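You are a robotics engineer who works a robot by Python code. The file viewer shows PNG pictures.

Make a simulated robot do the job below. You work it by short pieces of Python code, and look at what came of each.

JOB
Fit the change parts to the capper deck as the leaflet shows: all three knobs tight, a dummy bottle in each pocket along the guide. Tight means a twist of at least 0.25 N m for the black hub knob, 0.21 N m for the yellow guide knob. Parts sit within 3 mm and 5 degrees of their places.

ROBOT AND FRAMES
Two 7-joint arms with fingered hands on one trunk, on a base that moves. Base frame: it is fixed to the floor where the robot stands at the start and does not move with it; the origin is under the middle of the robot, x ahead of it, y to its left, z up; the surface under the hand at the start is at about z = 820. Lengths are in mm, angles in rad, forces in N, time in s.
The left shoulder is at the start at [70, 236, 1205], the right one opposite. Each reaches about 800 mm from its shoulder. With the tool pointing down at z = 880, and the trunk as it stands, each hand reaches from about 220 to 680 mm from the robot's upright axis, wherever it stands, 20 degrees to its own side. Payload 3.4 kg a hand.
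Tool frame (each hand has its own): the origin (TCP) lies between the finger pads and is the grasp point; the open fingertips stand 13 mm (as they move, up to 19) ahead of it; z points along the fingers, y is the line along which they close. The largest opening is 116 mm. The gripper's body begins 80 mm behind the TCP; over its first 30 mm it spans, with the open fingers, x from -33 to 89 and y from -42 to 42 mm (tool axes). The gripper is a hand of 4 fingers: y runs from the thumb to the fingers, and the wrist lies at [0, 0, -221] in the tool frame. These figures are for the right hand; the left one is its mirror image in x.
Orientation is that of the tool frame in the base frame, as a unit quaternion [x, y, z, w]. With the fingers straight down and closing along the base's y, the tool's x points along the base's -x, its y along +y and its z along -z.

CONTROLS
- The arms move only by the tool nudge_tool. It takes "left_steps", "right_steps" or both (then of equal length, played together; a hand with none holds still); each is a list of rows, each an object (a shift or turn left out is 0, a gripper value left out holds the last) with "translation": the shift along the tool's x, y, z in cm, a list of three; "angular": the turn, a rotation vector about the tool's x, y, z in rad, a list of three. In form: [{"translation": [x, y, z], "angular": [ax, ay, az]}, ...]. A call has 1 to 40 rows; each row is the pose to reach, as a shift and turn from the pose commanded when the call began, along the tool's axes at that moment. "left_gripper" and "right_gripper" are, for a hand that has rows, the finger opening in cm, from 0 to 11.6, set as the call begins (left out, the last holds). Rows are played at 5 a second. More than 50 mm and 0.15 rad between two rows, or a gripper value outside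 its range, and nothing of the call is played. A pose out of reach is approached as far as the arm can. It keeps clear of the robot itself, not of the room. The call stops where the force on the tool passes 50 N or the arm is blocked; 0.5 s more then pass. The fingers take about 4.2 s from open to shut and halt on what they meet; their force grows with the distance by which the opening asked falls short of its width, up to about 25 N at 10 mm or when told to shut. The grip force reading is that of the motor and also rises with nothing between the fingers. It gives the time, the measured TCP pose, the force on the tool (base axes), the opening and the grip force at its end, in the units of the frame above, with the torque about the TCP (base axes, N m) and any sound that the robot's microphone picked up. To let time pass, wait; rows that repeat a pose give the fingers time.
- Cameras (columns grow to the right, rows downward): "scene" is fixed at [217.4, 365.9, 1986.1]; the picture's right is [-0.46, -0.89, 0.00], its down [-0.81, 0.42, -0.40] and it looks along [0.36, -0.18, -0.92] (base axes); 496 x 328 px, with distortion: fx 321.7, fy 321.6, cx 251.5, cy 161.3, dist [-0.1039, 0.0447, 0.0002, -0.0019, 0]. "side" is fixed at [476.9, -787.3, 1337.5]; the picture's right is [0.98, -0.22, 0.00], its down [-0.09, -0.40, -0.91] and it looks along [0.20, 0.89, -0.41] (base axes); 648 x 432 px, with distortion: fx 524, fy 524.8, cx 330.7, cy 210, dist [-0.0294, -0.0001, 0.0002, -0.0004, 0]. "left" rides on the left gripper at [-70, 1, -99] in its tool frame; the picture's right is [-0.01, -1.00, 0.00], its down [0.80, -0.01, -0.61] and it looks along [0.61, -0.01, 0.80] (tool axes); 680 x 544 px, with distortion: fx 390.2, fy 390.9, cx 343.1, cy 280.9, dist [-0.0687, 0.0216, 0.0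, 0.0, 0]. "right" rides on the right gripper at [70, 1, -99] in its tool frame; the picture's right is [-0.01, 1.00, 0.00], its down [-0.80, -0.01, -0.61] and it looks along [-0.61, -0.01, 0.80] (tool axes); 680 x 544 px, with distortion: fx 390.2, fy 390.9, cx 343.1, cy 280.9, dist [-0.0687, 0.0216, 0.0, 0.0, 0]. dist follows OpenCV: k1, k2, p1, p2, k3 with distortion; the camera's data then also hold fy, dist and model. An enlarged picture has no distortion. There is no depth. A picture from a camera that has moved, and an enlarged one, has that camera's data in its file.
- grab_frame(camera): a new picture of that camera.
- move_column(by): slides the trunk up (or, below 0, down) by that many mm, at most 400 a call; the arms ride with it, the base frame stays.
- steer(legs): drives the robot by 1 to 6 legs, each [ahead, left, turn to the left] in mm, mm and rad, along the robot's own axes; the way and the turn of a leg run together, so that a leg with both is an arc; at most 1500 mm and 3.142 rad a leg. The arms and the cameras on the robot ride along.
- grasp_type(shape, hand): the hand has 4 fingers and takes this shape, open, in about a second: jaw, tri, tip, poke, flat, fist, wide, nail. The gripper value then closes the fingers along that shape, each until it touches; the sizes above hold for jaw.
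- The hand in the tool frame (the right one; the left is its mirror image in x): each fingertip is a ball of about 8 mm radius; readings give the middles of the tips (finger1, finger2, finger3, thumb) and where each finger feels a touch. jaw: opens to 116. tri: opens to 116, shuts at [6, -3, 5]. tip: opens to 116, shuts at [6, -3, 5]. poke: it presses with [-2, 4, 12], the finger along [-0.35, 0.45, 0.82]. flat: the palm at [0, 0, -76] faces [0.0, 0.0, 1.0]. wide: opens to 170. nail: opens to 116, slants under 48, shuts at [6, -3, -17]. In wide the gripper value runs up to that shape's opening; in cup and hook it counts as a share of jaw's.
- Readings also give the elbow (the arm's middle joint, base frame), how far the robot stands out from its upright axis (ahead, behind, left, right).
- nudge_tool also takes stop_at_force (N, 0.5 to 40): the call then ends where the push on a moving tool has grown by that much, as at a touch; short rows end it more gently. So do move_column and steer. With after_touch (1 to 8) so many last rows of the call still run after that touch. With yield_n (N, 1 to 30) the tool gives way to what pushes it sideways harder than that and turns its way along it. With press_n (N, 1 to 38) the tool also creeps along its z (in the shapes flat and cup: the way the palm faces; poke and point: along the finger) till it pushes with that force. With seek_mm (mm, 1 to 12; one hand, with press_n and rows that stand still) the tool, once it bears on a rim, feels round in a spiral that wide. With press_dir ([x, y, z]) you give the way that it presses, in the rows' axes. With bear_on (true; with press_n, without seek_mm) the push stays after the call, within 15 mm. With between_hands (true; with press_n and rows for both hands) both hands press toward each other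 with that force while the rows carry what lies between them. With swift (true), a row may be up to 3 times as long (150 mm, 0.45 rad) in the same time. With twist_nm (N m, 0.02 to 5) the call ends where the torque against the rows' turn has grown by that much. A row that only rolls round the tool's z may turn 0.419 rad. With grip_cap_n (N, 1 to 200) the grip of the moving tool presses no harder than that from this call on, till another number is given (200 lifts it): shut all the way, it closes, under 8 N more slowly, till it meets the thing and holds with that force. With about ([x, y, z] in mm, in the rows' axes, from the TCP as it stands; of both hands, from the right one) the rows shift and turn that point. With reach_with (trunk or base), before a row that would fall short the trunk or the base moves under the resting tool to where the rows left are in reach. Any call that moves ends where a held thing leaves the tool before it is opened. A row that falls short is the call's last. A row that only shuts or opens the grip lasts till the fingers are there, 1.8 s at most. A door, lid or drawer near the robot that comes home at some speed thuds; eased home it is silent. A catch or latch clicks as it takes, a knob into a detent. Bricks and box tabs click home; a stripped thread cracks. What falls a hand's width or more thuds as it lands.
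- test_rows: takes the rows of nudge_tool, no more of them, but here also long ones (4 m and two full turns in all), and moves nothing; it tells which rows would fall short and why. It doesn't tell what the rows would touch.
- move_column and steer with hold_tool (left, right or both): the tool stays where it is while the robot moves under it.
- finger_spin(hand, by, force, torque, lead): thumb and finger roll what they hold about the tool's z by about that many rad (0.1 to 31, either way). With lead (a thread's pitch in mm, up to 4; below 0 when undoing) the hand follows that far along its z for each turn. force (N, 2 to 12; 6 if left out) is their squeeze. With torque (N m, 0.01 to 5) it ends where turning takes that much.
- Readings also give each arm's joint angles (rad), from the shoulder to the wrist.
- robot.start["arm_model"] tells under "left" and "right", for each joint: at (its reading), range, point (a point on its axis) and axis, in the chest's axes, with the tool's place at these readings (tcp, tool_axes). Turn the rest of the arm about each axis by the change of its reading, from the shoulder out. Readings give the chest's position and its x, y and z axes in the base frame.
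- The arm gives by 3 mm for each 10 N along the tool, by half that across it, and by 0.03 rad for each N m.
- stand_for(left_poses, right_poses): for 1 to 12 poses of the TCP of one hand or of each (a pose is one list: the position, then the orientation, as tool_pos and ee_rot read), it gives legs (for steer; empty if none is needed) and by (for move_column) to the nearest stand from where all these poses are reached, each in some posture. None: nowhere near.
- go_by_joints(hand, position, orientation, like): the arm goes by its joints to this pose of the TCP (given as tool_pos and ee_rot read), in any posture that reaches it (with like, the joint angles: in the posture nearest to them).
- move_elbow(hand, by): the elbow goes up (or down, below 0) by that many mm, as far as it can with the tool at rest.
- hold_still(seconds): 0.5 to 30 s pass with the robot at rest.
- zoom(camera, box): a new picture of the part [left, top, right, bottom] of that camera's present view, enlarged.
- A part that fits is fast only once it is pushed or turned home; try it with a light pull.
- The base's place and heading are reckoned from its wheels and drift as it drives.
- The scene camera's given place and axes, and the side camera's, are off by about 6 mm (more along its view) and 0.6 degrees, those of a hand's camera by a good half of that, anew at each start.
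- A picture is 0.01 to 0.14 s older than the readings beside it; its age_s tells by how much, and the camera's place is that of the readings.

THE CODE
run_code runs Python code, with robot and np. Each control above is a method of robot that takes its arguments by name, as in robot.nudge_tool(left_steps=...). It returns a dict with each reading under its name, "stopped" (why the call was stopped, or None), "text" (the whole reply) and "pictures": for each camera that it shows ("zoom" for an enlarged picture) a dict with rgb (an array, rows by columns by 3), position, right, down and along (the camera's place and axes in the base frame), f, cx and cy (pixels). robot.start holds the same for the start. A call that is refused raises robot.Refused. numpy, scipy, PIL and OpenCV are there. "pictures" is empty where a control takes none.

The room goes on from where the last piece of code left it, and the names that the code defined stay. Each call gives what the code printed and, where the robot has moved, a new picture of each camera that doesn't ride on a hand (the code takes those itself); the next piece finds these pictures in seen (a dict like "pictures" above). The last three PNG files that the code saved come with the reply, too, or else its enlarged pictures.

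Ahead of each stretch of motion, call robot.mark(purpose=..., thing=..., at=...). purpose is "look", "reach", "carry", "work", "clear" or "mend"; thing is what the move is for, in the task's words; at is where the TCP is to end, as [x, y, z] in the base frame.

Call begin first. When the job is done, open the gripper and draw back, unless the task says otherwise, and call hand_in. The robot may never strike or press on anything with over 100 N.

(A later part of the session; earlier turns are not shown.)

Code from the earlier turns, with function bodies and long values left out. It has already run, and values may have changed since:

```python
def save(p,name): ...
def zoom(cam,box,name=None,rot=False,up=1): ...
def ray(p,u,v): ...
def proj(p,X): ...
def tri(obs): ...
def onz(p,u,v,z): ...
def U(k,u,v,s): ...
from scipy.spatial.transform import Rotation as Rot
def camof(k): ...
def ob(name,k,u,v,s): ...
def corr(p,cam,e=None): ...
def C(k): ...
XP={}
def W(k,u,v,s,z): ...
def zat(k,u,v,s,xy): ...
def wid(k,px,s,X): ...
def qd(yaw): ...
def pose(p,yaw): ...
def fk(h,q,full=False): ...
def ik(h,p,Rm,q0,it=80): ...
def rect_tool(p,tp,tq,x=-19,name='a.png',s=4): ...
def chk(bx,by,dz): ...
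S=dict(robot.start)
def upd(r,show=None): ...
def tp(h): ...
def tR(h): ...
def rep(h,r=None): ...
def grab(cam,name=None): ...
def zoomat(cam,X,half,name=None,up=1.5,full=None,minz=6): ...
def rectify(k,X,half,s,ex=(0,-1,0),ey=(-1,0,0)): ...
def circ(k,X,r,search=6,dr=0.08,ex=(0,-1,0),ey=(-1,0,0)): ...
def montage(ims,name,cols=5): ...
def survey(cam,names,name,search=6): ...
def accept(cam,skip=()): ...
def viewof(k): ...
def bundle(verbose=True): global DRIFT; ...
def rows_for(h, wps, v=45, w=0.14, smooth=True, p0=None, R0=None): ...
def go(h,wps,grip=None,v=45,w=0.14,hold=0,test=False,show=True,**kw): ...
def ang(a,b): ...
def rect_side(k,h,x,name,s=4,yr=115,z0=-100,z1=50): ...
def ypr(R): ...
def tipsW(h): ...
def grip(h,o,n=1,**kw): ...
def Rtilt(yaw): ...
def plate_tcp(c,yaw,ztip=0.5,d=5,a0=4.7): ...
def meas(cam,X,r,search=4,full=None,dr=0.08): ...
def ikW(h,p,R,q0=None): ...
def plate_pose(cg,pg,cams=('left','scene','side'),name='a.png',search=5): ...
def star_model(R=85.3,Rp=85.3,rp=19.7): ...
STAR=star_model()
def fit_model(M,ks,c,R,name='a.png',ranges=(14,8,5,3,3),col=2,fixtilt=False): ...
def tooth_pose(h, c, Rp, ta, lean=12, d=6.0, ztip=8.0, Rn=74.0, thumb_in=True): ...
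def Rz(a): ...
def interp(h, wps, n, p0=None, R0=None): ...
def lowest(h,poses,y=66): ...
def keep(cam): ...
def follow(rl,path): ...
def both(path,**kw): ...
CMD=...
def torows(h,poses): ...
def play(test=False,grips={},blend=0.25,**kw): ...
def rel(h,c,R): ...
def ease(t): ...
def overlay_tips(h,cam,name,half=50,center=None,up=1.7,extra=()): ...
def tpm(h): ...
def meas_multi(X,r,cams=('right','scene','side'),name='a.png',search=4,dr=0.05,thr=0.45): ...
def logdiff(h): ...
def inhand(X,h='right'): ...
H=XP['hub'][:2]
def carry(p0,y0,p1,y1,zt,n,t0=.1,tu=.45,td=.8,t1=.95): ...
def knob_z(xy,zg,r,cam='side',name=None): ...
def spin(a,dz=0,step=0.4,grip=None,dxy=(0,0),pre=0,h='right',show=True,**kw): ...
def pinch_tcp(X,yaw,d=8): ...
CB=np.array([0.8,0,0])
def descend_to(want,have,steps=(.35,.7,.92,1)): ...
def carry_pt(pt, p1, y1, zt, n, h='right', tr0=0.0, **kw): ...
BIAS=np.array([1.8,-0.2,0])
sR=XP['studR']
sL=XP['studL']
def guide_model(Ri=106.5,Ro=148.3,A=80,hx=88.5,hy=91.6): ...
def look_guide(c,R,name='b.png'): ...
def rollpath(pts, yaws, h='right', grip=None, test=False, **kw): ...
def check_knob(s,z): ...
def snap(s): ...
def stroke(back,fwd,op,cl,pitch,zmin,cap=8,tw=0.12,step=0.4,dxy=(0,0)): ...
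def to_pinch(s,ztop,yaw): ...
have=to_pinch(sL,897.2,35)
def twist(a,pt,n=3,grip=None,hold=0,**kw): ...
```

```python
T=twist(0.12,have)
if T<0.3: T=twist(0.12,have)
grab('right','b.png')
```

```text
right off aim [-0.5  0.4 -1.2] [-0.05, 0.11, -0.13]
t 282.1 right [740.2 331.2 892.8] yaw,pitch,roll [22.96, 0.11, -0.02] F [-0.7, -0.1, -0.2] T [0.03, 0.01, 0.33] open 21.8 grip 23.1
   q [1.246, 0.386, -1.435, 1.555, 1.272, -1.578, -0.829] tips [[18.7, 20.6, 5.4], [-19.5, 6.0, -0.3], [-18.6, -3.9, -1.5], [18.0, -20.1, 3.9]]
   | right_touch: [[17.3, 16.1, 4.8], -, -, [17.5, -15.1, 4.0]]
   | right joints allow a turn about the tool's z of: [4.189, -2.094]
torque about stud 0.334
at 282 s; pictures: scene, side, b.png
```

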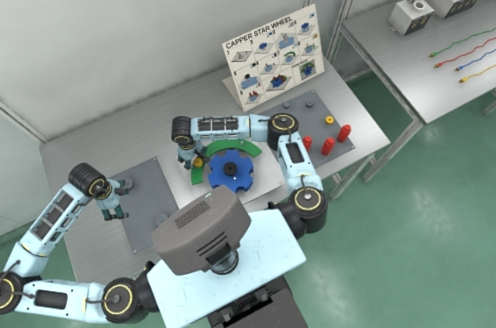

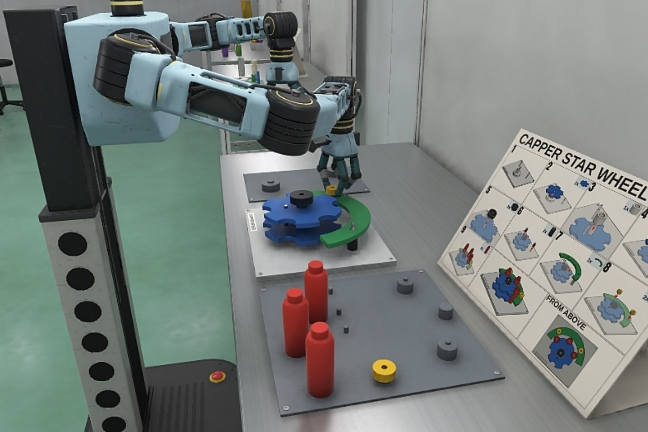

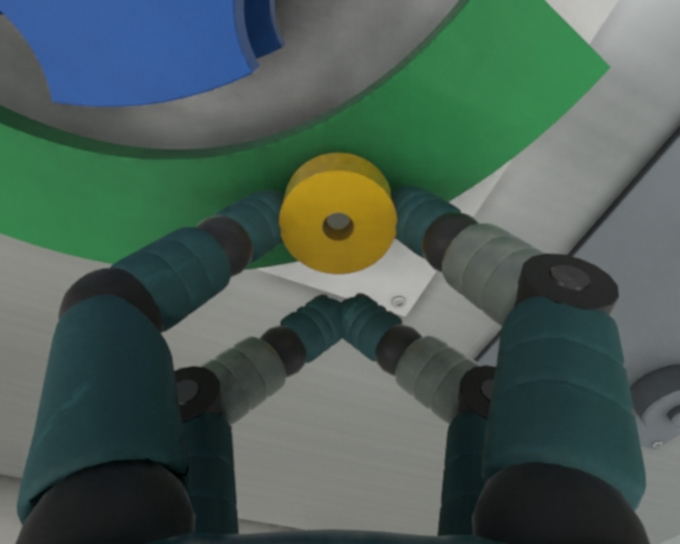

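```python
pr,Rr0=CMD['right']
robot.mark(purpose='clear',thing='yellow guide knob',at=(pr+[0,0,40]).tolist())
play(right=[(pr,Rr0)],grips={'right':38})
pr,Rr0=CMD['right'];y2=XP['yel2'];g=y2+[0,0,-2]+BIAS
n=19
Rr=interp('right',[(1/n,pr+[0,0,12],None),(2/n,pr+[2,-6,34],None),(3/n,pr+[4,-36,44],24),(14/n,np.r_[g[:2]+[26,40],940],34),(15/n,np.r_[g[:2]+[12,12],934],35),(16/n,np.r_[g[:2]+[4,2],920],35),(17/n,np.r_[g[:2],900],None),(18/n,np.r_[g[:2],882],None),(1,np.r_[g[:2],872],None)],n)
print([np.round(p).tolist() for p,R in Rr])
if play(test=True,right=Rr+[(g,Rr[-1][1])]):
    robot.mark(purpose='reach',thing='second yellow guide knob',at=g.tolist())
    play(right=Rr)
    m=meas_multi(y2,16.05,cams=('right',)); have=inhand(m['right'][0]);print(have)
    grab('right','b.png');logdiff('right');print(S['right_elbow'])
```

```text
right off aim [-0.   0.6 -0.7] [-0.19, 0.2, 0.23]
t 283.4 right [740.7 331.4 893.3] yaw,pitch,roll [22.6, 0.2, -0.16] F [0.2, -0.5, -0.1] T [0.01, 0.02, 0.0] open 39.3 grip 0.1
   q [1.246, 0.384, -1.433, 1.553, 1.271, -1.578, -0.82] tips [[18.6, 27.2, 3.8], [-19.3, 25.3, 4.1], [-19.1, -25.4, 5.0], [18.5, -26.5, 3.9]]
   | left_mean force: [0.1, 0.01, -0.26]
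   | right_mean force: [-0.11, 0.15, -0.54]
   | right joints allow a turn about the tool's z of: [4.189, -2.094]
[[741.0, 331.0, 906.0], [743.0, 325.0, 928.0], [745.0, 295.0, 938.0], [741.0, 250.0, 938.0], [736.0, 206.0, 938.0], [732.0, 161.0, 938.0], [728.0, 117.0, 939.0], [724.0, 73.0, 939.0], [720.0, 28.0, 939.0], [716.0, -16.0, 939.0], [711.0, -61.0, 939.0], [707.0, -105.0, 940.0], [703.0, -150.0, 940.0], [699.0, -194.0, 940.0], [685.0, -222.0, 934.0], [677.0, -232.0, 920.0], [673.0, -234.0, 900.0], [673.0, -234.0, 882.0], [673.0, -234.0, 872.0]]
every row is in reach
right off aim [-2.9 -0.7  3.2] [0.29, 0.21, 0.2]
t 288.6 right [ 670.1 -235.1  875.2] yaw,pitch,roll [34.8, 0.21, 0.29] F [0.5, 0.0, 0.9] T [0.01, -0.01, -0.01] open 39.0 grip 0.1
   q [0.991, 1.428, -1.251, 1.164, 1.593, -1.304, -2.461] tips [[18.6, 27.2, 3.8], [-18.8, 26.9, 4.5], [-18.8, -26.5, 5.0], [18.5, -26.5, 3.9]]
   | right joints allow a turn about the tool's z of: [5.411, -0.524]
right [ 671.  -235.   846.4] 16.04 1.12
[-2.5  0.5 27.4]
right cam-tp 35 [-0.9 -1.6 -1.4]
[394.0, -123.5, 1176.2]
at 289 s; pictures: scene, side, a.png, b.png
```

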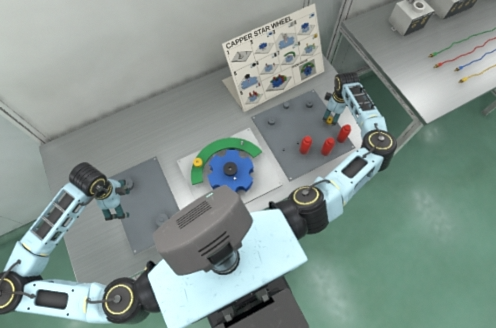

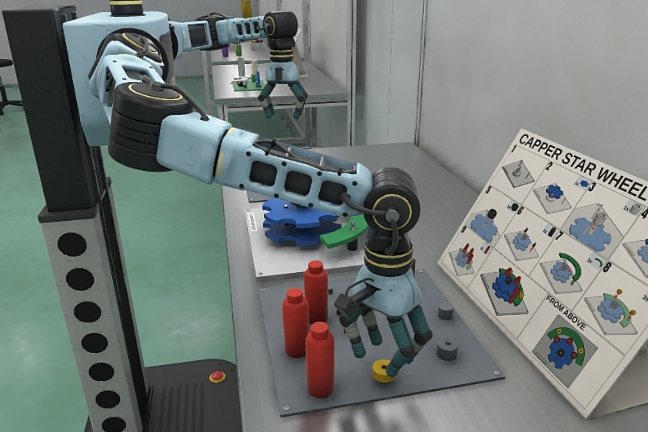

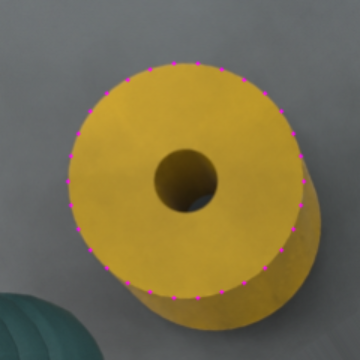

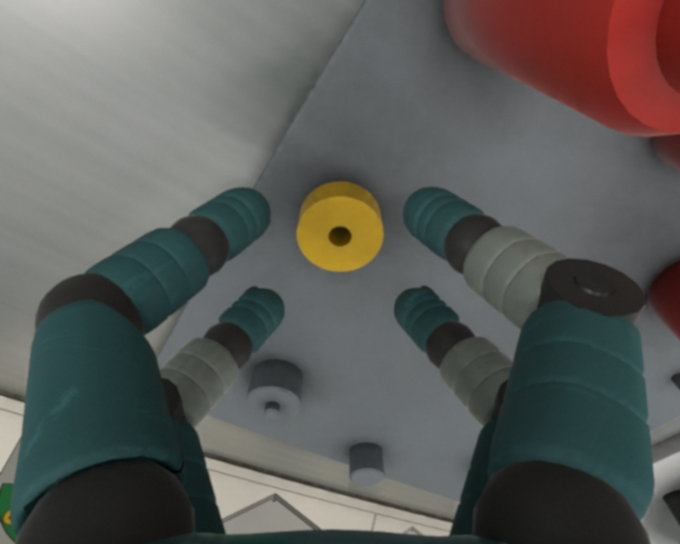

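```python
descend_to([0,0,-2.6],have)
play(right=[tuple(CMD['right'])],grips={'right':0},grip_cap_n=10)
m=meas_multi(y2,4.3,cams=('right',),name=None); pt=inhand(m['right'][0])-CB; print(pt)
if S['right_gripper_force']>5 and np.hypot(*pt[:2])<2.5:
    p0,R=CMD['right'];n=16
    Rr=carry(p0,35,np.r_[sR[:2],917.5]+BIAS,108,934,n,t0=.08,tu=.42,td=.75)
    Rr=[(p+[20*np.sin(np.pi*min(max(i-.5,0)/(n-2.5),1))**.8,0,0],R) for i,(p,R) in enumerate(Rr)]
    print([np.round(p).tolist() for p,R in Rr])
    if play(test=True,right=Rr):
        robot.mark(purpose='carry',thing='second yellow guide knob',at=(Rr[-1][0]-[0,0,18]).tolist())
        play(right=Rr);logdiff('right')
        m=check_knob(sR,tp('right')[2]-pt[2])
```

```text
right off aim [-1.  -0.2  1.5] [0.11, 0.13, 0.15]
t 289.8 right [ 673.7 -232.7  844.3] yaw,pitch,roll [34.8, 0.18, 0.18] F [0.1, -0.1, 0.1] T [0.01, 0.02, 0.05] open 39.0 grip 0.0
   q [0.944, 1.377, -1.265, 1.115, 1.6, -1.239, -2.468] tips [[18.6, 27.2, 3.8], [-18.8, 26.9, 4.5], [-18.8, -26.5, 5.0], [18.5, -26.5, 3.9]]
   | right joints allow a turn about the tool's z of: [5.411, -0.524]
right off aim [-0.6 -0.4  0.9] [0.19, 0.13, 0.11]
t 292.3 right [ 673.9 -232.9  844. ] yaw,pitch,roll [34.8, 0.21, 0.29] F [-0.8, 1.1, 0.5] T [0.01, -0.02, 0.01] open 8.9 grip 8.1
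   q [0.944, 1.377, -1.265, 1.114, 1.6, -1.239, -2.468] tips [[19.5, 12.6, 4.5], [-19.1, 8.3, 4.0], [-18.8, -5.8, 4.2], [18.3, -11.3, 4.0]]
   | left_mean force: [-0.09, -0.01, 0.0]
   | right_mean force: [0.01, -0.08, 0.05]
   | right_touch: [[13.8, 9.9, 4.4], [-14.2, 4.3, 4.0], [-13.5, -2.3, 3.6], [14.0, -8.0, 4.3]]
   | right joints allow a turn about the tool's z of: [5.411, -0.524]
right [ 670.7 -233.5  846.4] 4.41 1.47
[ 1.2  0.2 -2.2]
[[674.0, -233.0, 853.0], [678.0, -230.0, 871.0], [685.0, -217.0, 890.0], [692.0, -195.0, 909.0], [699.0, -167.0, 923.0], [706.0, -133.0, 932.0], [712.0, -95.0, 934.0], [718.0, -56.0, 934.0], [723.0, -16.0, 934.0], [727.0, 23.0, 934.0], [730.0, 59.0, 934.0], [732.0, 90.0, 934.0], [732.0, 115.0, 931.0], [730.0, 133.0, 926.0], [724.0, 140.0, 920.0], [725.0, 141.0, 918.0]]
every row is in reach
right off aim [0.6 1.2 1.2] [-0.07, -0.09, 0.02]
t 296.5 right [725.1 141.7 918.7] yaw,pitch,roll [107.98, -0.09, -0.07] F [0.1, 0.3, 0.1] T [0.01, 0.03, 0.02] open 8.3 grip 10.3
   q [1.136, 0.972, -1.243, 1.866, 1.33, -1.602, -2.608] tips [[19.5, 12.6, 4.5], [-19.3, 7.0, 3.7], [-18.8, -5.8, 4.2], [19.0, -10.6, 3.1]]
   | right_touch: [[14.2, 11.4, 3.9], [-14.5, 4.0, 4.0], [-14.8, -3.2, 4.6], [15.0, -7.6, 3.3]]
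   | right joints allow a turn about the tool's z of: [5.76, -0.349]
right cam-tp 108 [-3.2 -0.2  0. ]
right [722.5 139.6 920.9] 4.4 1.52
scene [720.9 141.2 920.9] 4.27 0.23
side [724.1 141.2 920.9] 4.15 0.62
[ 2.   0.  -2.1]
centre [633.8 231.6 876. ] tilt 0.0 toward 103 angle -0.0 n [102] med px 0.23
guide hole by hand cam [722.2 140.1 876. ] stud [722.7 140.7 892.8]
at 297 s; pictures: scene, side, a.png, b.png, c.png
```

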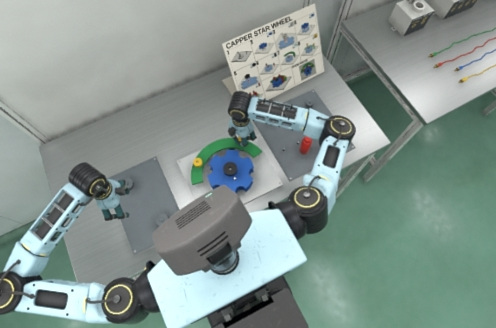

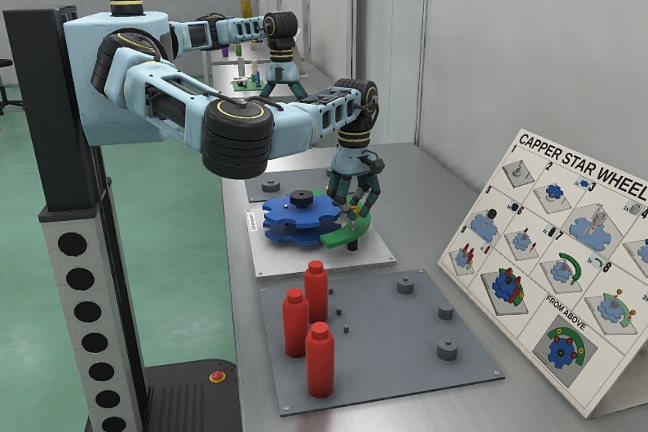

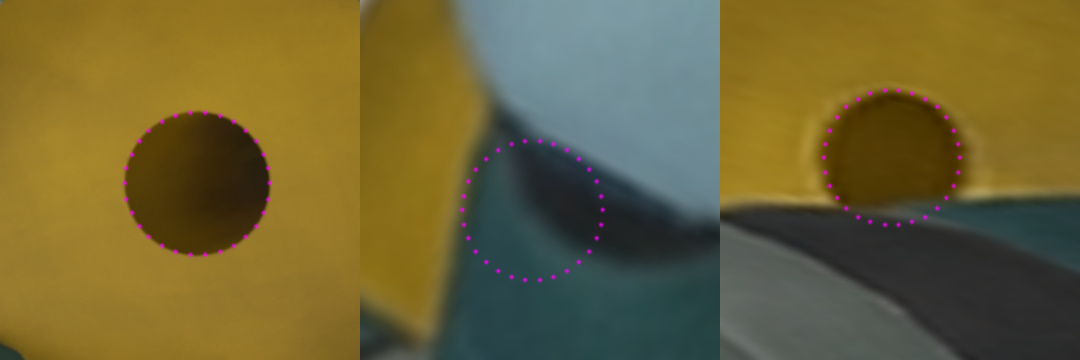

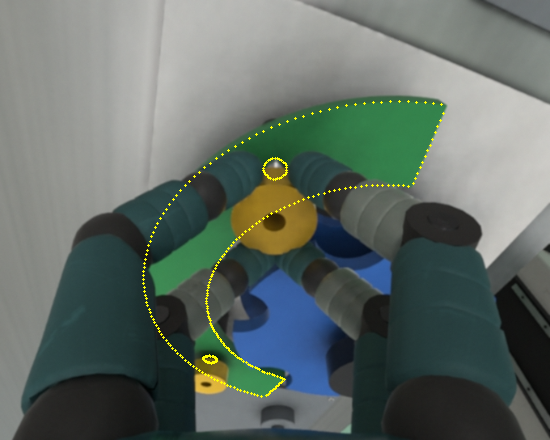

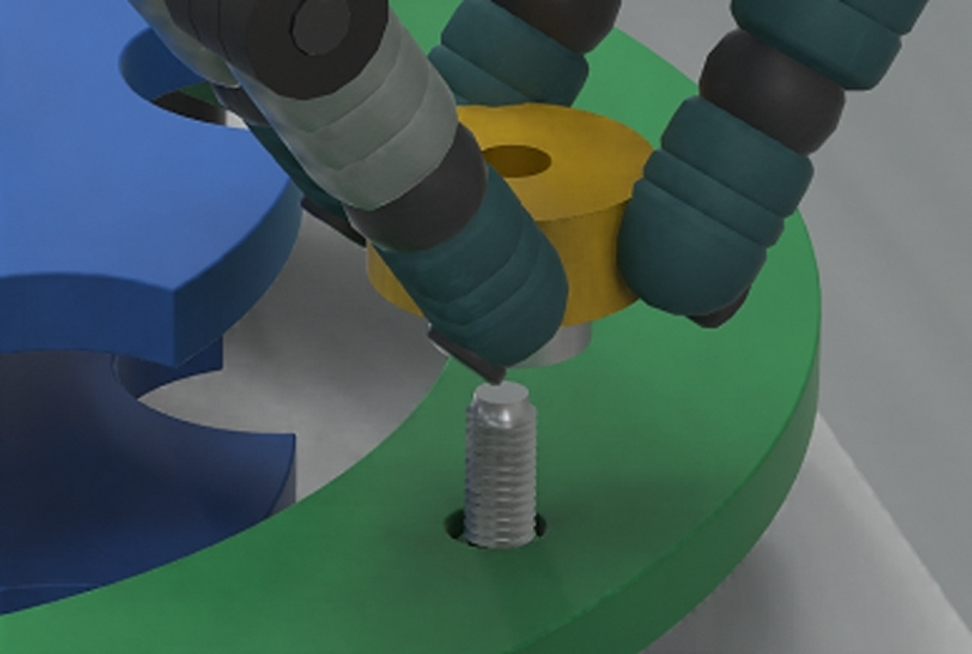

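```python
import inspect
print(tp('right'), CMD['right'][0])
```

```text
[725.1 141.7 918.7] [724.7 140.8 917.8]
at 297 s; pictures: none, as the robot has not moved
```

```python
p0,R=CMD['right']; p1=p0+[-0.9,0.3,0]
robot.mark(purpose='carry',thing='second yellow guide knob',at=(p1-[0,0,19]).tolist())
r=play(right=[(p1-[0,0,z],R) for z in (1,4,6,7.5,9,11,13,15,16.2,17.4,18.6,19.8,21,22.2)],stop_at_force=3)
print(r['stopped'])
zk=knob_z(sR[:2],tp('right')[2]+2.2,16.05,name='a.png')
m=meas_multi(np.r_[sR[:2],zk],16.05,cams=('right',)); print(m['right'][0], inhand(m['right'][0])-CB)
zoomat('side',np.r_[sR[:2],895],30,'c.png',minz=12)
grab('right','b.png');
```

```text
STOPPED: stopped in row 13 (right hand): the force on the tool changed by as much as was asked; the commanded pose now lies on the row's line, as far along as the tool got
right off aim [-0.5  0.6  3.3] [-0.05, -0.07, 0.02]
t 299.6 right [723.3 141.7 898.9] yaw,pitch,roll [107.98, -0.09, -0.07] F [-1.3, 2.3, -0.4] T [0.0, -0.01, 0.02] open 8.3 grip 10.1
   q [1.105, 0.962, -1.262, 1.85, 1.299, -1.564, -2.611] tips [[19.5, 12.6, 4.5], [-19.3, 7.0, 3.7], [-18.8, -5.8, 4.2], [19.0, -10.6, 3.1]]
   | right_touch: [[13.8, 9.0, 3.9], [-14.0, 4.3, 4.0], [-14.2, -2.8, 4.2], [15.9, -7.8, 3.5]]
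   | right joints allow a turn about the tool's z of: [5.76, -0.349]
   | stopped in row 13 (right hand): the force on the tool changed by as much as was asked; the commanded pose now lies on the row's line, as far along as the tool got
stopped in row 13 (right hand): the force on the tool changed by as much as was asked; the commanded pose now lies on the row's line, as far along as the tool got
side knob top [722.64, 140.73, 902.39] r 16.03 score 0.36
right [723.5 141.8 902.4] 16.2 0.93
[723.5 141.8 902.4] [ 0.6 -0.  -2. ]
at 300 s; pictures: scene, side, a.png, c.png, b.png
```

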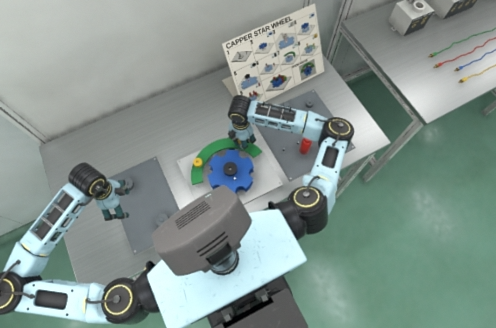

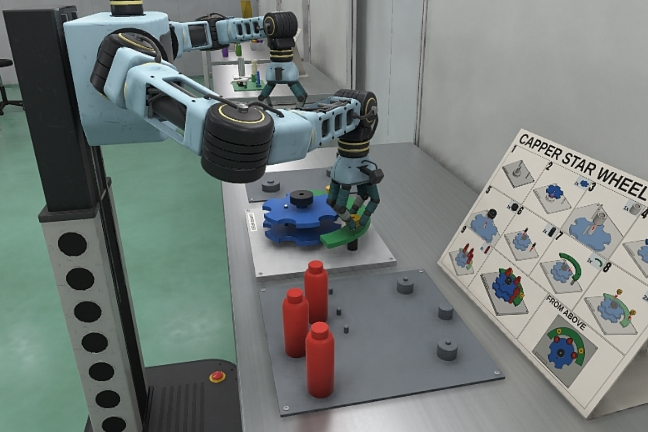

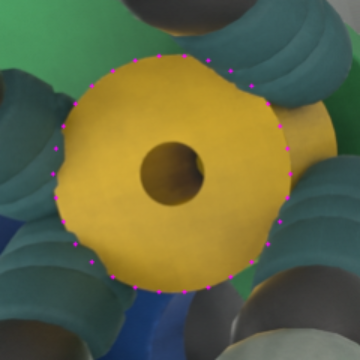

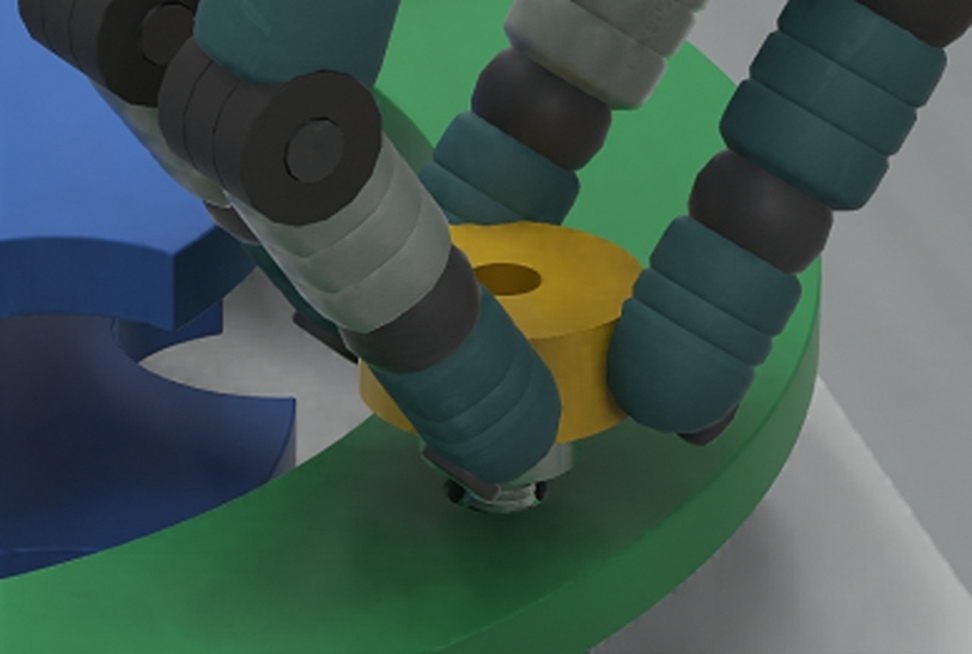

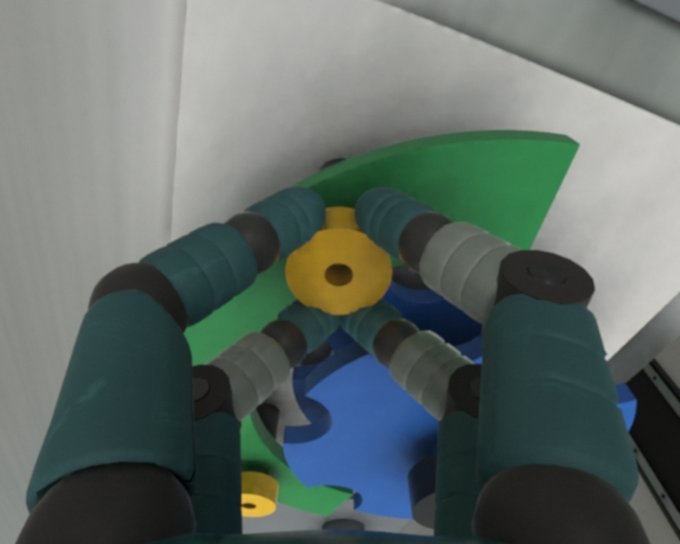

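```python
robot.mark(purpose='work',thing='second yellow guide knob',at=(tp('right')-[0,0,3]).tolist())
r=spin(5.5,dz=1.3,dxy=(-0.1,0.2),twist_nm=0.15)
zk=knob_z(sR[:2],901.3,16.05,name='a.png')
```

```text
t 303.0 right [723.1 140.7 898.7] yaw,pitch,roll [-207.18, 0.0, 0.0] F [-1.1, -0.1, 1.0] T [-0.04, 0.03, 0.06] open 8.4 grip 10.3
   q [0.728, 0.822, -0.787, 1.855, 1.072, -1.792, 2.796] tips [[18.6, 11.6, 3.9], [-19.3, 7.0, 3.7], [-18.8, -5.8, 4.2], [20.2, -12.3, 2.5]]
   | right_touch: [[14.7, 10.6, 4.7], [-14.0, 4.4, 3.3], [-14.5, -3.4, 4.1], [14.0, -9.5, 3.1]]
   | right joints allow a turn about the tool's z of: [0.349, -5.76]
side knob top [722.56, 140.75, 901.14] r 15.73 score 0.47
at 303 s; pictures: scene, side, a.png
```

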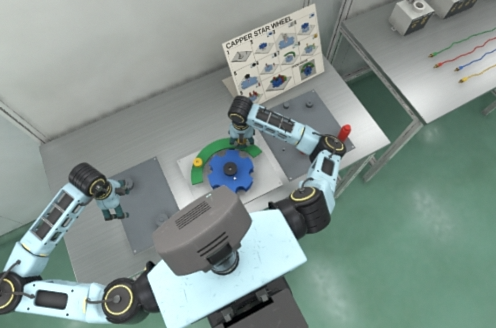

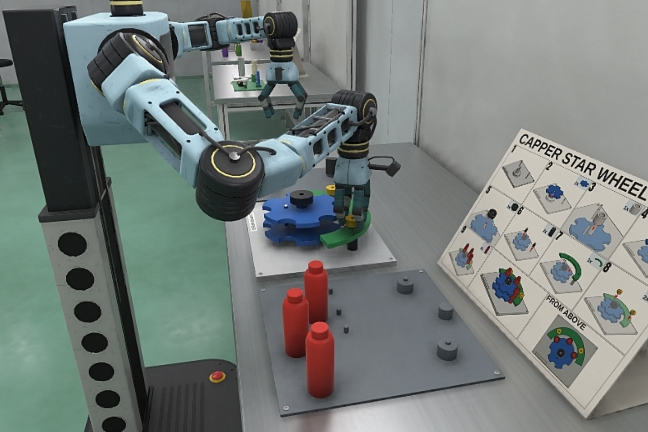

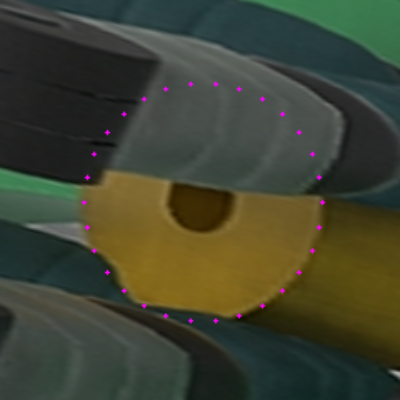

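```python
for i in range(3):
    r=stroke(5.5,5.5,20,0,1.25,895.5,cap=9,tw=0.15)
    zk=knob_z(sR[:2],901.3-1.1*(i+1),16.05,name='a.png')
    if r['stopped']: break
```

```text
open 20.1 [723.  142.1 898.3] -2.616 
t 311.5 right [721.5 139.8 897.9] yaw,pitch,roll [-207.18, 0.0, 0.0] F [-2.2, -1.8, -1.2] T [-0.03, -0.04, 0.05] open 9.5 grip 9.6
   q [0.735, 0.826, -0.801, 1.848, 1.079, -1.782, 2.794] tips [[18.9, 10.0, 3.5], [-18.8, 6.5, 3.4], [-19.0, -10.0, 2.9], [18.4, -11.0, 2.2]]
   | right_touch: [[13.4, 6.3, 4.2], [-13.4, 4.4, 3.8], [-13.8, -6.0, 2.3], [14.3, -8.4, 2.8]]
   | right joints allow a turn about the tool's z of: [0.349, -5.76]
side knob top [722.6, 140.74, 900.17] r 15.84 score 0.49
open 20.3 [723.1 141.4 897.1] -2.615 
t 320.5 right [721.7 141.4 897. ] yaw,pitch,roll [-207.18, 0.0, 0.0] F [-1.0, -1.1, 0.0] T [-0.01, 0.03, 0.06] open 8.4 grip 6.6
   q [0.738, 0.836, -0.813, 1.855, 1.08, -1.768, 2.803] tips [[19.3, 12.4, 4.0], [-18.4, 5.6, 4.0], [-19.0, -5.4, 4.5], [19.1, -13.4, 3.6]]
   | right_touch: [[14.5, 8.3, 3.6], [-12.7, 4.1, 4.0], [-12.9, -4.7, 3.4], [14.9, -8.5, 4.0]]
   | right joints allow a turn about the tool's z of: [0.349, -5.76]
side knob top [722.54, 140.75, 899.03] r 15.73 score 0.44
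open 16.2 [723.6 142.6 898.2] -2.613 [None, [-12.3, 8.2, 4.0], [-12.0, -8.5, 4.0], None]
t 329.0 right [721.3 141.3 896.1] yaw,pitch,roll [-207.07, 0.05, -0.22] F [-1.4, -0.5, -0.2] T [0.0, 0.05, 0.03] open 8.0 grip 8.9
   q [0.747, 0.836, -0.822, 1.855, 1.084, -1.772, 2.803] tips [[19.6, 13.1, 4.4], [-19.3, 4.0, 3.3], [-18.8, -3.5, 3.0], [18.8, -13.5, 4.0]]
   | right_touch: [[14.0, 9.0, 4.4], [-13.3, 3.0, 3.0], [-13.2, -3.3, 3.2], [15.0, -9.0, 4.8]]
   | right joints allow a turn about the tool's z of: [0.349, -5.76]
side knob top [723.06, 140.61, 898.27] r 15.73 score 0.47
at 329 s; pictures: scene, side, a.png
```

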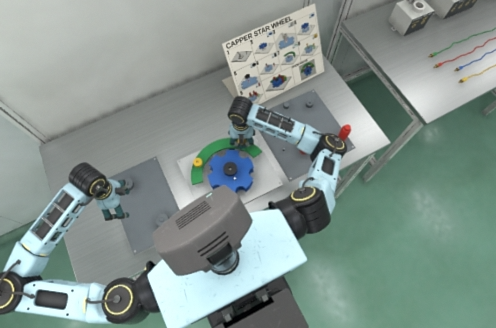

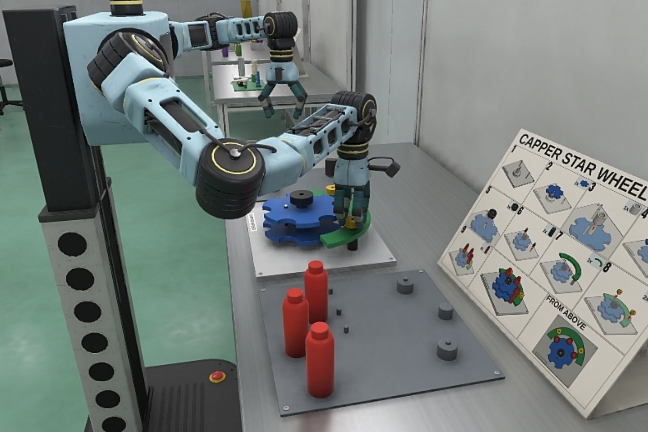

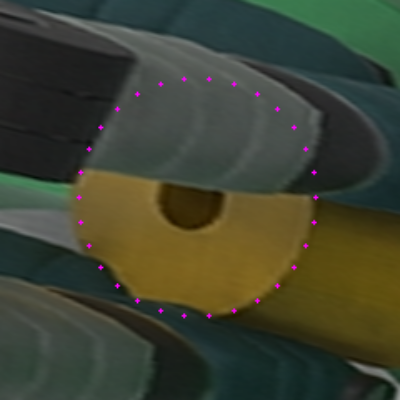

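```python
r=stroke(5.7,5.4,23,0,1.25,895.3,cap=9,tw=0.12,step=0.22)
zk=knob_z(sR[:2],897.4,16.05,name='a.png')
zoomat('side',np.r_[sR[:2],892],30,'c.png',minz=12);
```

```text
open 22.3 [723.9 141.1 899. ] -2.813 
t 340.1 right [723.8 140.2 894.7] yaw,pitch,roll [-190.33, -0.11, -0.01] F [2.1, -2.2, -0.1] T [-0.02, -0.03, 0.01] open 5.4 grip 8.8
   q [0.77, 0.85, -0.852, 1.848, 1.107, -1.752, 2.515] tips [[19.0, 9.2, 4.2], [-18.5, 8.5, 4.6], [-18.9, -9.3, 4.4], [18.9, -9.1, 3.9]]
   | right_touch: [[13.5, 6.7, 3.9], [-13.6, 6.3, 3.6], [-14.3, -5.6, 4.2], [13.7, -7.2, 3.5]]
   | right joints allow a turn about the tool's z of: [0.698, -5.585]
side knob top [722.87, 140.66, 897.52] r 15.96 score 0.36
at 340 s; pictures: scene, side, a.png, c.png
```

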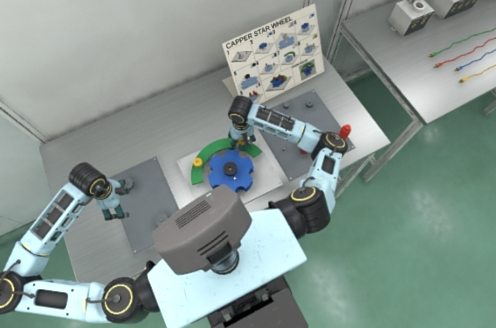

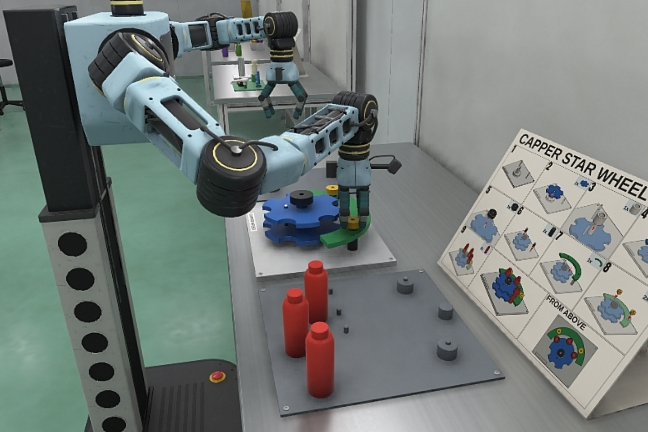

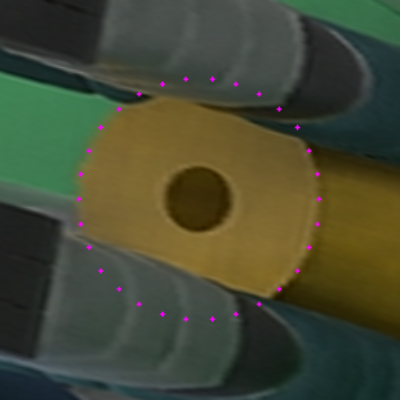

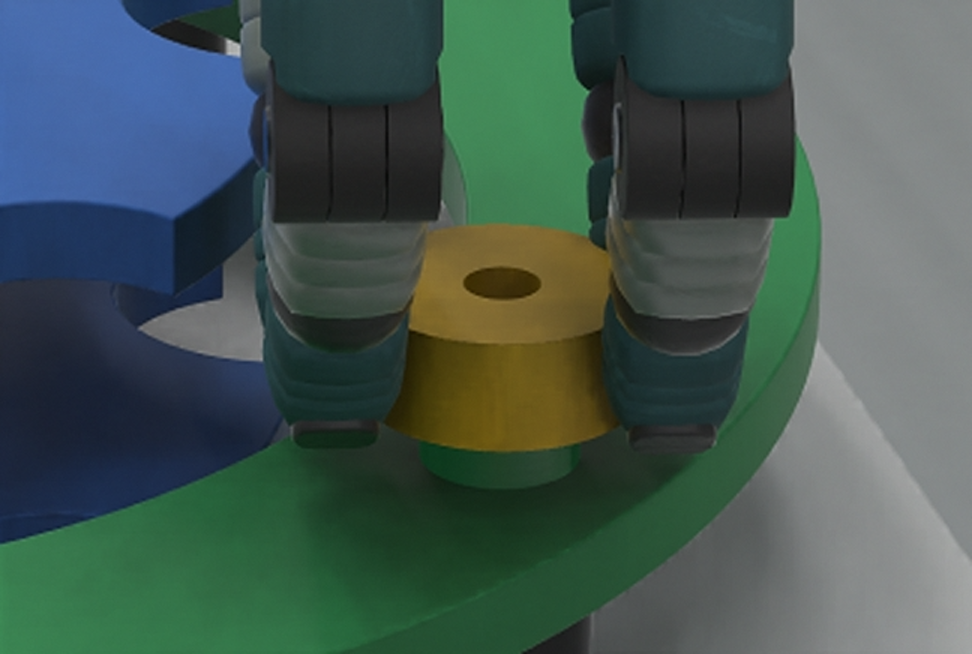

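```python
r=stroke(3.2,1.7,23,0,1.25,895.0,cap=9,tw=0.12,step=0.2)
zk=knob_z(sR[:2],897.4,16.05,name='a.png')
zoomat('side',np.r_[sR[:2],892],30,'c.png',minz=12);
```

```text
open 23.1 [722.9 140.8 895.4] -0.632 
t 347.2 right [724.9 141.7 894.8] yaw,pitch,roll [-103.81, -0.14, -0.18] F [1.0, -1.5, -0.5] T [-0.01, 0.0, 0.1] open 5.6 grip 9.0
   q [0.878, 0.899, -0.997, 1.85, 1.169, -1.677, 1.042] tips [[19.3, 9.0, 3.9], [-19.5, 10.7, 4.1], [-18.3, -10.5, 3.6], [19.1, -7.6, 3.7]]
   | right_touch: [[13.9, 6.4, 3.5], [-13.5, 7.9, 3.3], [-14.5, -6.6, 3.7], [14.5, -5.2, 4.3]]
   | right joints allow a turn about the tool's z of: [2.094, -4.014]
side knob top [722.89, 140.66, 897.2] r 15.99 score 0.43
at 347 s; pictures: scene, side, a.png, c.png
```

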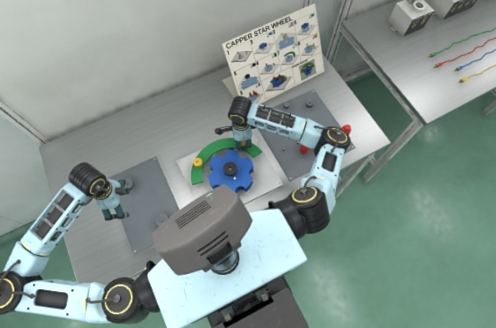

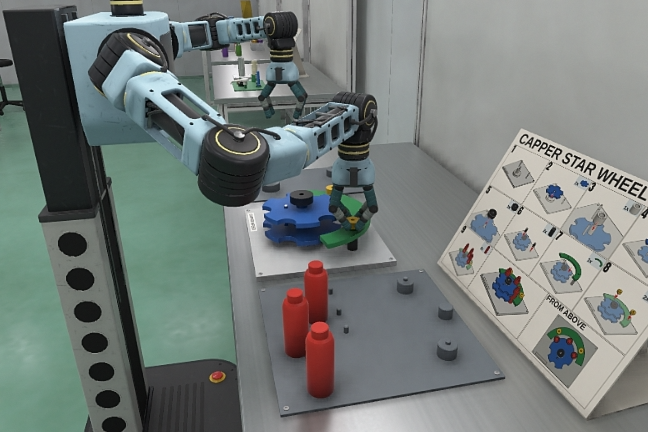

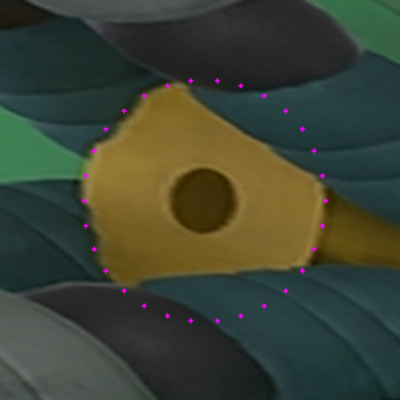

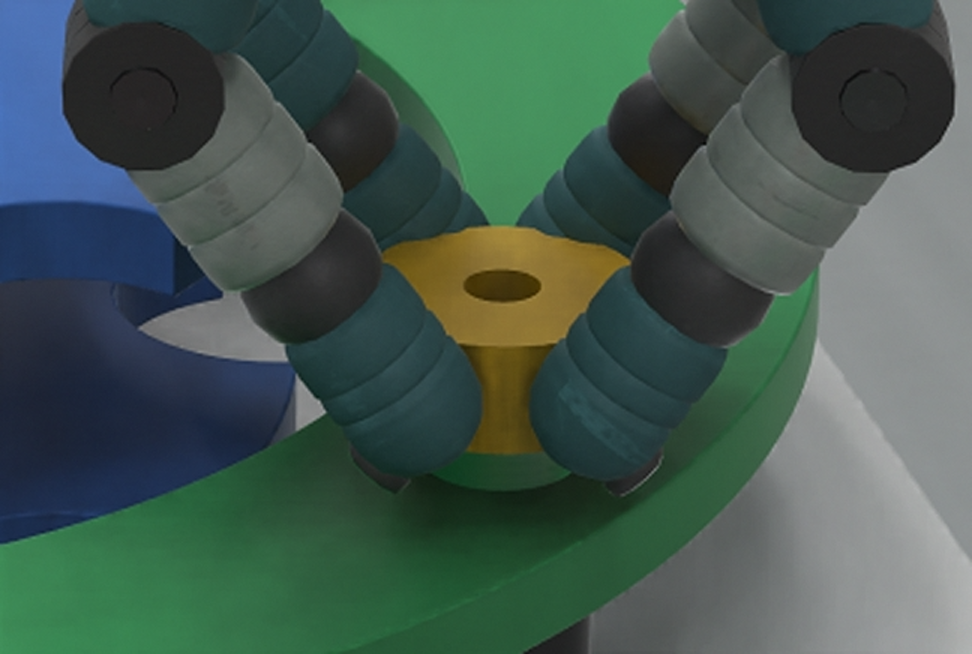

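```python
r=spin(0.3,dz=0,step=0.06,twist_nm=0.08)
```

```text
t 348.6 right [724.7 141.8 895. ] yaw,pitch,roll [-121.18, -0.1, 0.06] F [3.1, -2.0, -2.5] T [0.01, -0.02, 0.17] open 5.5 grip 9.0
   q [0.88, 0.902, -0.995, 1.852, 1.176, -1.679, 1.346] tips [[19.3, 9.0, 3.9], [-19.5, 10.7, 4.1], [-19.2, -8.6, 4.1], [19.1, -7.6, 3.7]]
   | right_touch: [[14.1, 5.6, 4.0], [-13.3, 7.3, 4.5], [-14.1, -6.7, 4.1], [14.6, -5.0, 3.9]]
   | right joints allow a turn about the tool's z of: [1.745, -4.363]
at 349 s; pictures: scene, side
```

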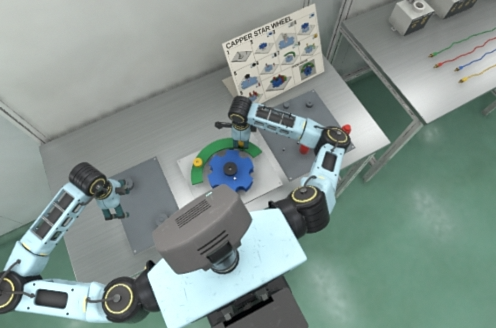

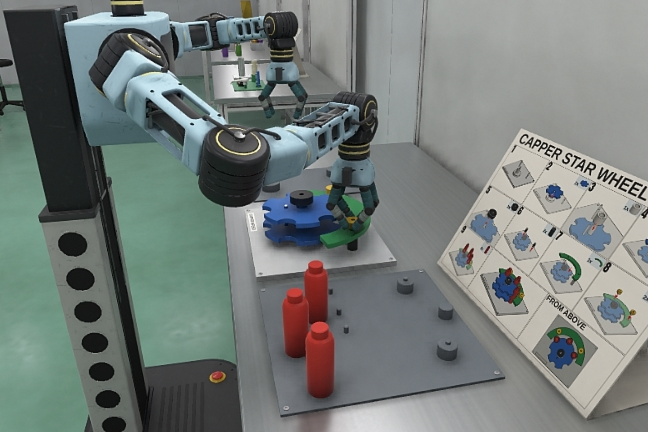

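```python
print(type(STAR), (np.array(STAR[0]).shape if not isinstance(STAR,np.ndarray) else STAR.shape))
P=STAR if isinstance(STAR,np.ndarray) else STAR[0]
rr=np.hypot(P[:,0],P[:,1]); print(rr.max(), np.unique(np.round(P[:,2],1)))
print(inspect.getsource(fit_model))
for yaw in (-121,-100,-85,-75,-65,-55):
    R=qd(np.radians(yaw)); 
    d=[np.linalg.norm((sR+R.apply([a,b,0]))[:2]-H[:2]) for a in(-19,19) for b in (-34,34)]
    d2=[np.linalg.norm((sR+R.apply([a-19,b,0]))[:2]-H[:2]) for a in(-19,19) for b in (-34,34)]
    print(yaw,round(min(d)-9,1),round(min(d2)-9,1))
```

```text
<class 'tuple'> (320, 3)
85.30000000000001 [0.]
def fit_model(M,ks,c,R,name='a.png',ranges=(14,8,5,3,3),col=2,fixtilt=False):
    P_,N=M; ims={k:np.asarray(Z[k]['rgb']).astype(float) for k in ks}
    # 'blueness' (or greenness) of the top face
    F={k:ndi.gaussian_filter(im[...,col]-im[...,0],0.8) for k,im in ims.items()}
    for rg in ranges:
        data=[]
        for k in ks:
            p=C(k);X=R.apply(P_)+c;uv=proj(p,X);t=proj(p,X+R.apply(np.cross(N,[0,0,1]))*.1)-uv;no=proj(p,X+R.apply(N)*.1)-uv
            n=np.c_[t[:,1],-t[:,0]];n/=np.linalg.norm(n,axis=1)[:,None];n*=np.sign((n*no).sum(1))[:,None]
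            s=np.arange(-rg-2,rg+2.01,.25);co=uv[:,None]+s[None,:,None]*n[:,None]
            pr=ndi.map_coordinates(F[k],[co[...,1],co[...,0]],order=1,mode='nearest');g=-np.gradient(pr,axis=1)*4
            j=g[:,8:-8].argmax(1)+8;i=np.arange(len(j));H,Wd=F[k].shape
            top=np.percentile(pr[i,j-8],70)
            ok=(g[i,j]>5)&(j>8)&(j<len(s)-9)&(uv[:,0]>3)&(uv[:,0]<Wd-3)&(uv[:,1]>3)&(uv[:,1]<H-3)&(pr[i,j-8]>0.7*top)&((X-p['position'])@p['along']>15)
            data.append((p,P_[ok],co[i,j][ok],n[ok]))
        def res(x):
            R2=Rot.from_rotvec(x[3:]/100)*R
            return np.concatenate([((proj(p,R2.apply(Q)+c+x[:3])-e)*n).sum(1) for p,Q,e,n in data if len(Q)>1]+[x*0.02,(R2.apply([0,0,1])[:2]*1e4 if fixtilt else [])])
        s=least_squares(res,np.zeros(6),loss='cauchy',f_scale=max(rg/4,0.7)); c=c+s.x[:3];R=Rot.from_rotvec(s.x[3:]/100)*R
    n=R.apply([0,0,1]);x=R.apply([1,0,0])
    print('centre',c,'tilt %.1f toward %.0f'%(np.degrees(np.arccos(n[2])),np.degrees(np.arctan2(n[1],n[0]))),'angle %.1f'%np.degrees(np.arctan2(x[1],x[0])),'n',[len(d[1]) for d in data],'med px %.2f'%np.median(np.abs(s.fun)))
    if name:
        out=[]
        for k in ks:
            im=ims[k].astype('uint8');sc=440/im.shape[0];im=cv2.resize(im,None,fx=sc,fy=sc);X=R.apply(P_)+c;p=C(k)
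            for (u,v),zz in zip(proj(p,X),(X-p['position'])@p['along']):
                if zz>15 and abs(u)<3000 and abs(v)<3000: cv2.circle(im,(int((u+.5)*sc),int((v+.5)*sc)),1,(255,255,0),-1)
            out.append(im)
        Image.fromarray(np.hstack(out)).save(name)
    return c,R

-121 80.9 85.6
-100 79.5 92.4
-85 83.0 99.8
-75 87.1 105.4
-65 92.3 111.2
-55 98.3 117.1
at 349 s; pictures: none, as the robot has not moved
```

```python
r=spin(-1.0,dz=0,grip=23,pre=1,dxy=(-0.3,0))
have=to_pinch(sR,897.2,-64)
```

```text
t 350.7 right [721.8 140.7 896.9] yaw,pitch,roll [-63.85, 0.0, 0.0] F [-0.6, 0.3, 0.3] T [0.0, -0.02, -0.03] open 22.6 grip 0.1
   q [0.934, 0.923, -1.059, 1.854, 1.211, -1.649, 0.36] tips [[18.6, 19.3, 4.0], [-18.7, 20.5, 4.0], [-19.0, -19.9, 5.2], [18.3, -19.1, 4.8]]
   | right joints allow a turn about the tool's z of: [2.793, -3.316]
right [721.9 140.3 897.2] 16.29 1.32
knob in hand [-2.7  0.9  1. ]
right off aim [-1.9 -0.5  3.5] [-0.1, 0.06, 0.01]
t 352.4 right [731.2 122.6 895.3] yaw,pitch,roll [-64.01, 0.06, -0.1] F [0.5, 0.0, -0.8] T [-0.01, 0.0, -0.04] open 42.2 grip 0.1
   q [0.932, 0.942, -1.049, 1.803, 1.216, -1.632, 0.295] tips [[18.7, 28.2, 3.8], [-18.9, 30.6, 3.7], [-19.1, -30.2, 4.9], [17.3, -29.3, 5.0]]
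   | right joints allow a turn about the tool's z of: [2.967, -3.316]
right [722.2 141.1 897.2] 16.12 1.26
knob in hand [19.5  0.1 -3.1]
at 352 s; pictures: scene, side, a.png, b.png
```

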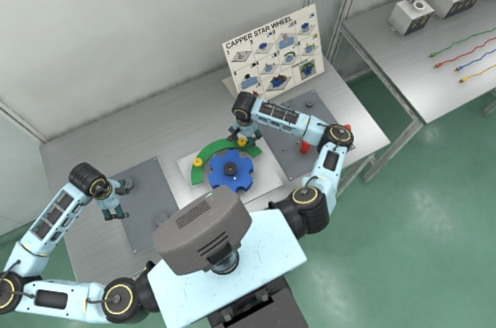

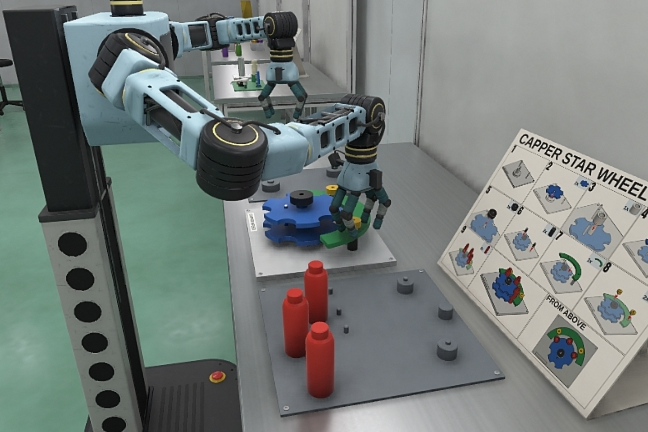

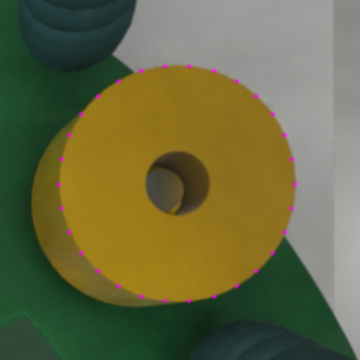

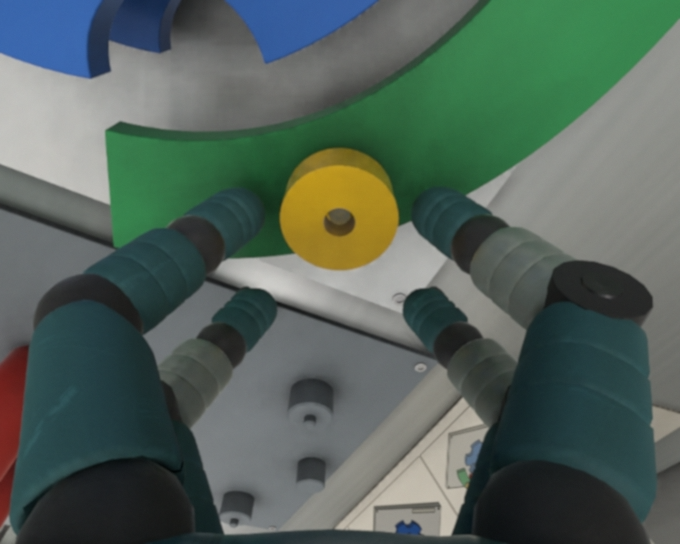

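```python
T=twist(0.2,have,n=5,grip=5,grip_cap_n=23)
```

```text
right off aim [-0.9 -0.7  1. ] [0.02, -0.02, -0.58]
t 354.7 right [728.  120.9 893.7] yaw,pitch,roll [-74.89, 0.0, 0.0] F [-1.8, 0.7, -0.2] T [-0.02, -0.06, 0.22] open 22.8 grip 22.9
   q [0.909, 0.951, -1.03, 1.82, 1.208, -1.635, 0.487] tips [[18.9, 20.9, 3.9], [-18.8, 6.0, -0.7], [-18.7, -3.8, -1.4], [17.8, -19.1, 4.3]]
   | right_touch: [[17.9, 17.1, 3.7], -, -, [17.2, -15.0, 3.9]]
   | right joints allow a turn about the tool's z of: [2.793, -3.491]
torque about stud 0.190
at 355 s; pictures: scene, side
```

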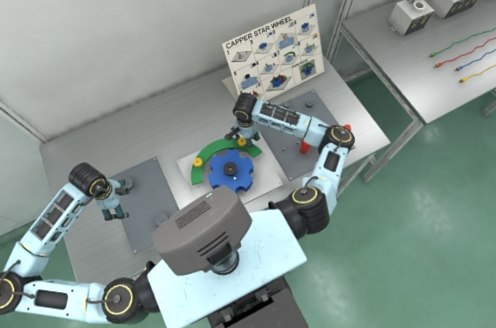

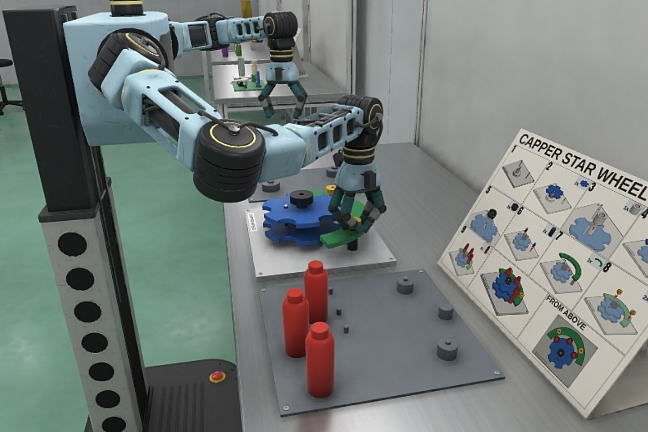

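```python
T=twist(0.25,have,n=5)
```

```text
right off aim [-0.5 -3.1  0.7] [-0.07, -0.27, -0.11]
t 356.2 right [723.6 117.9 893.4] yaw,pitch,roll [-89.68, -0.24, -0.08] F [-3.0, -5.8, 0.2] T [-0.06, -0.01, 0.24] open 22.7 grip 23.2
   q [0.881, 0.956, -1.004, 1.838, 1.196, -1.649, 0.747] tips [[19.1, 19.5, 3.0], [-18.8, 6.0, -0.7], [-18.7, -3.8, -1.4], [17.3, -19.2, 4.4]]
   | right_touch: [[20.3, 16.4, 4.8], -, -, [18.8, -15.1, 4.0]]
   | right joints allow a turn about the tool's z of: [2.269, -3.665]
torque about stud 0.181
at 356 s; pictures: scene, side
```

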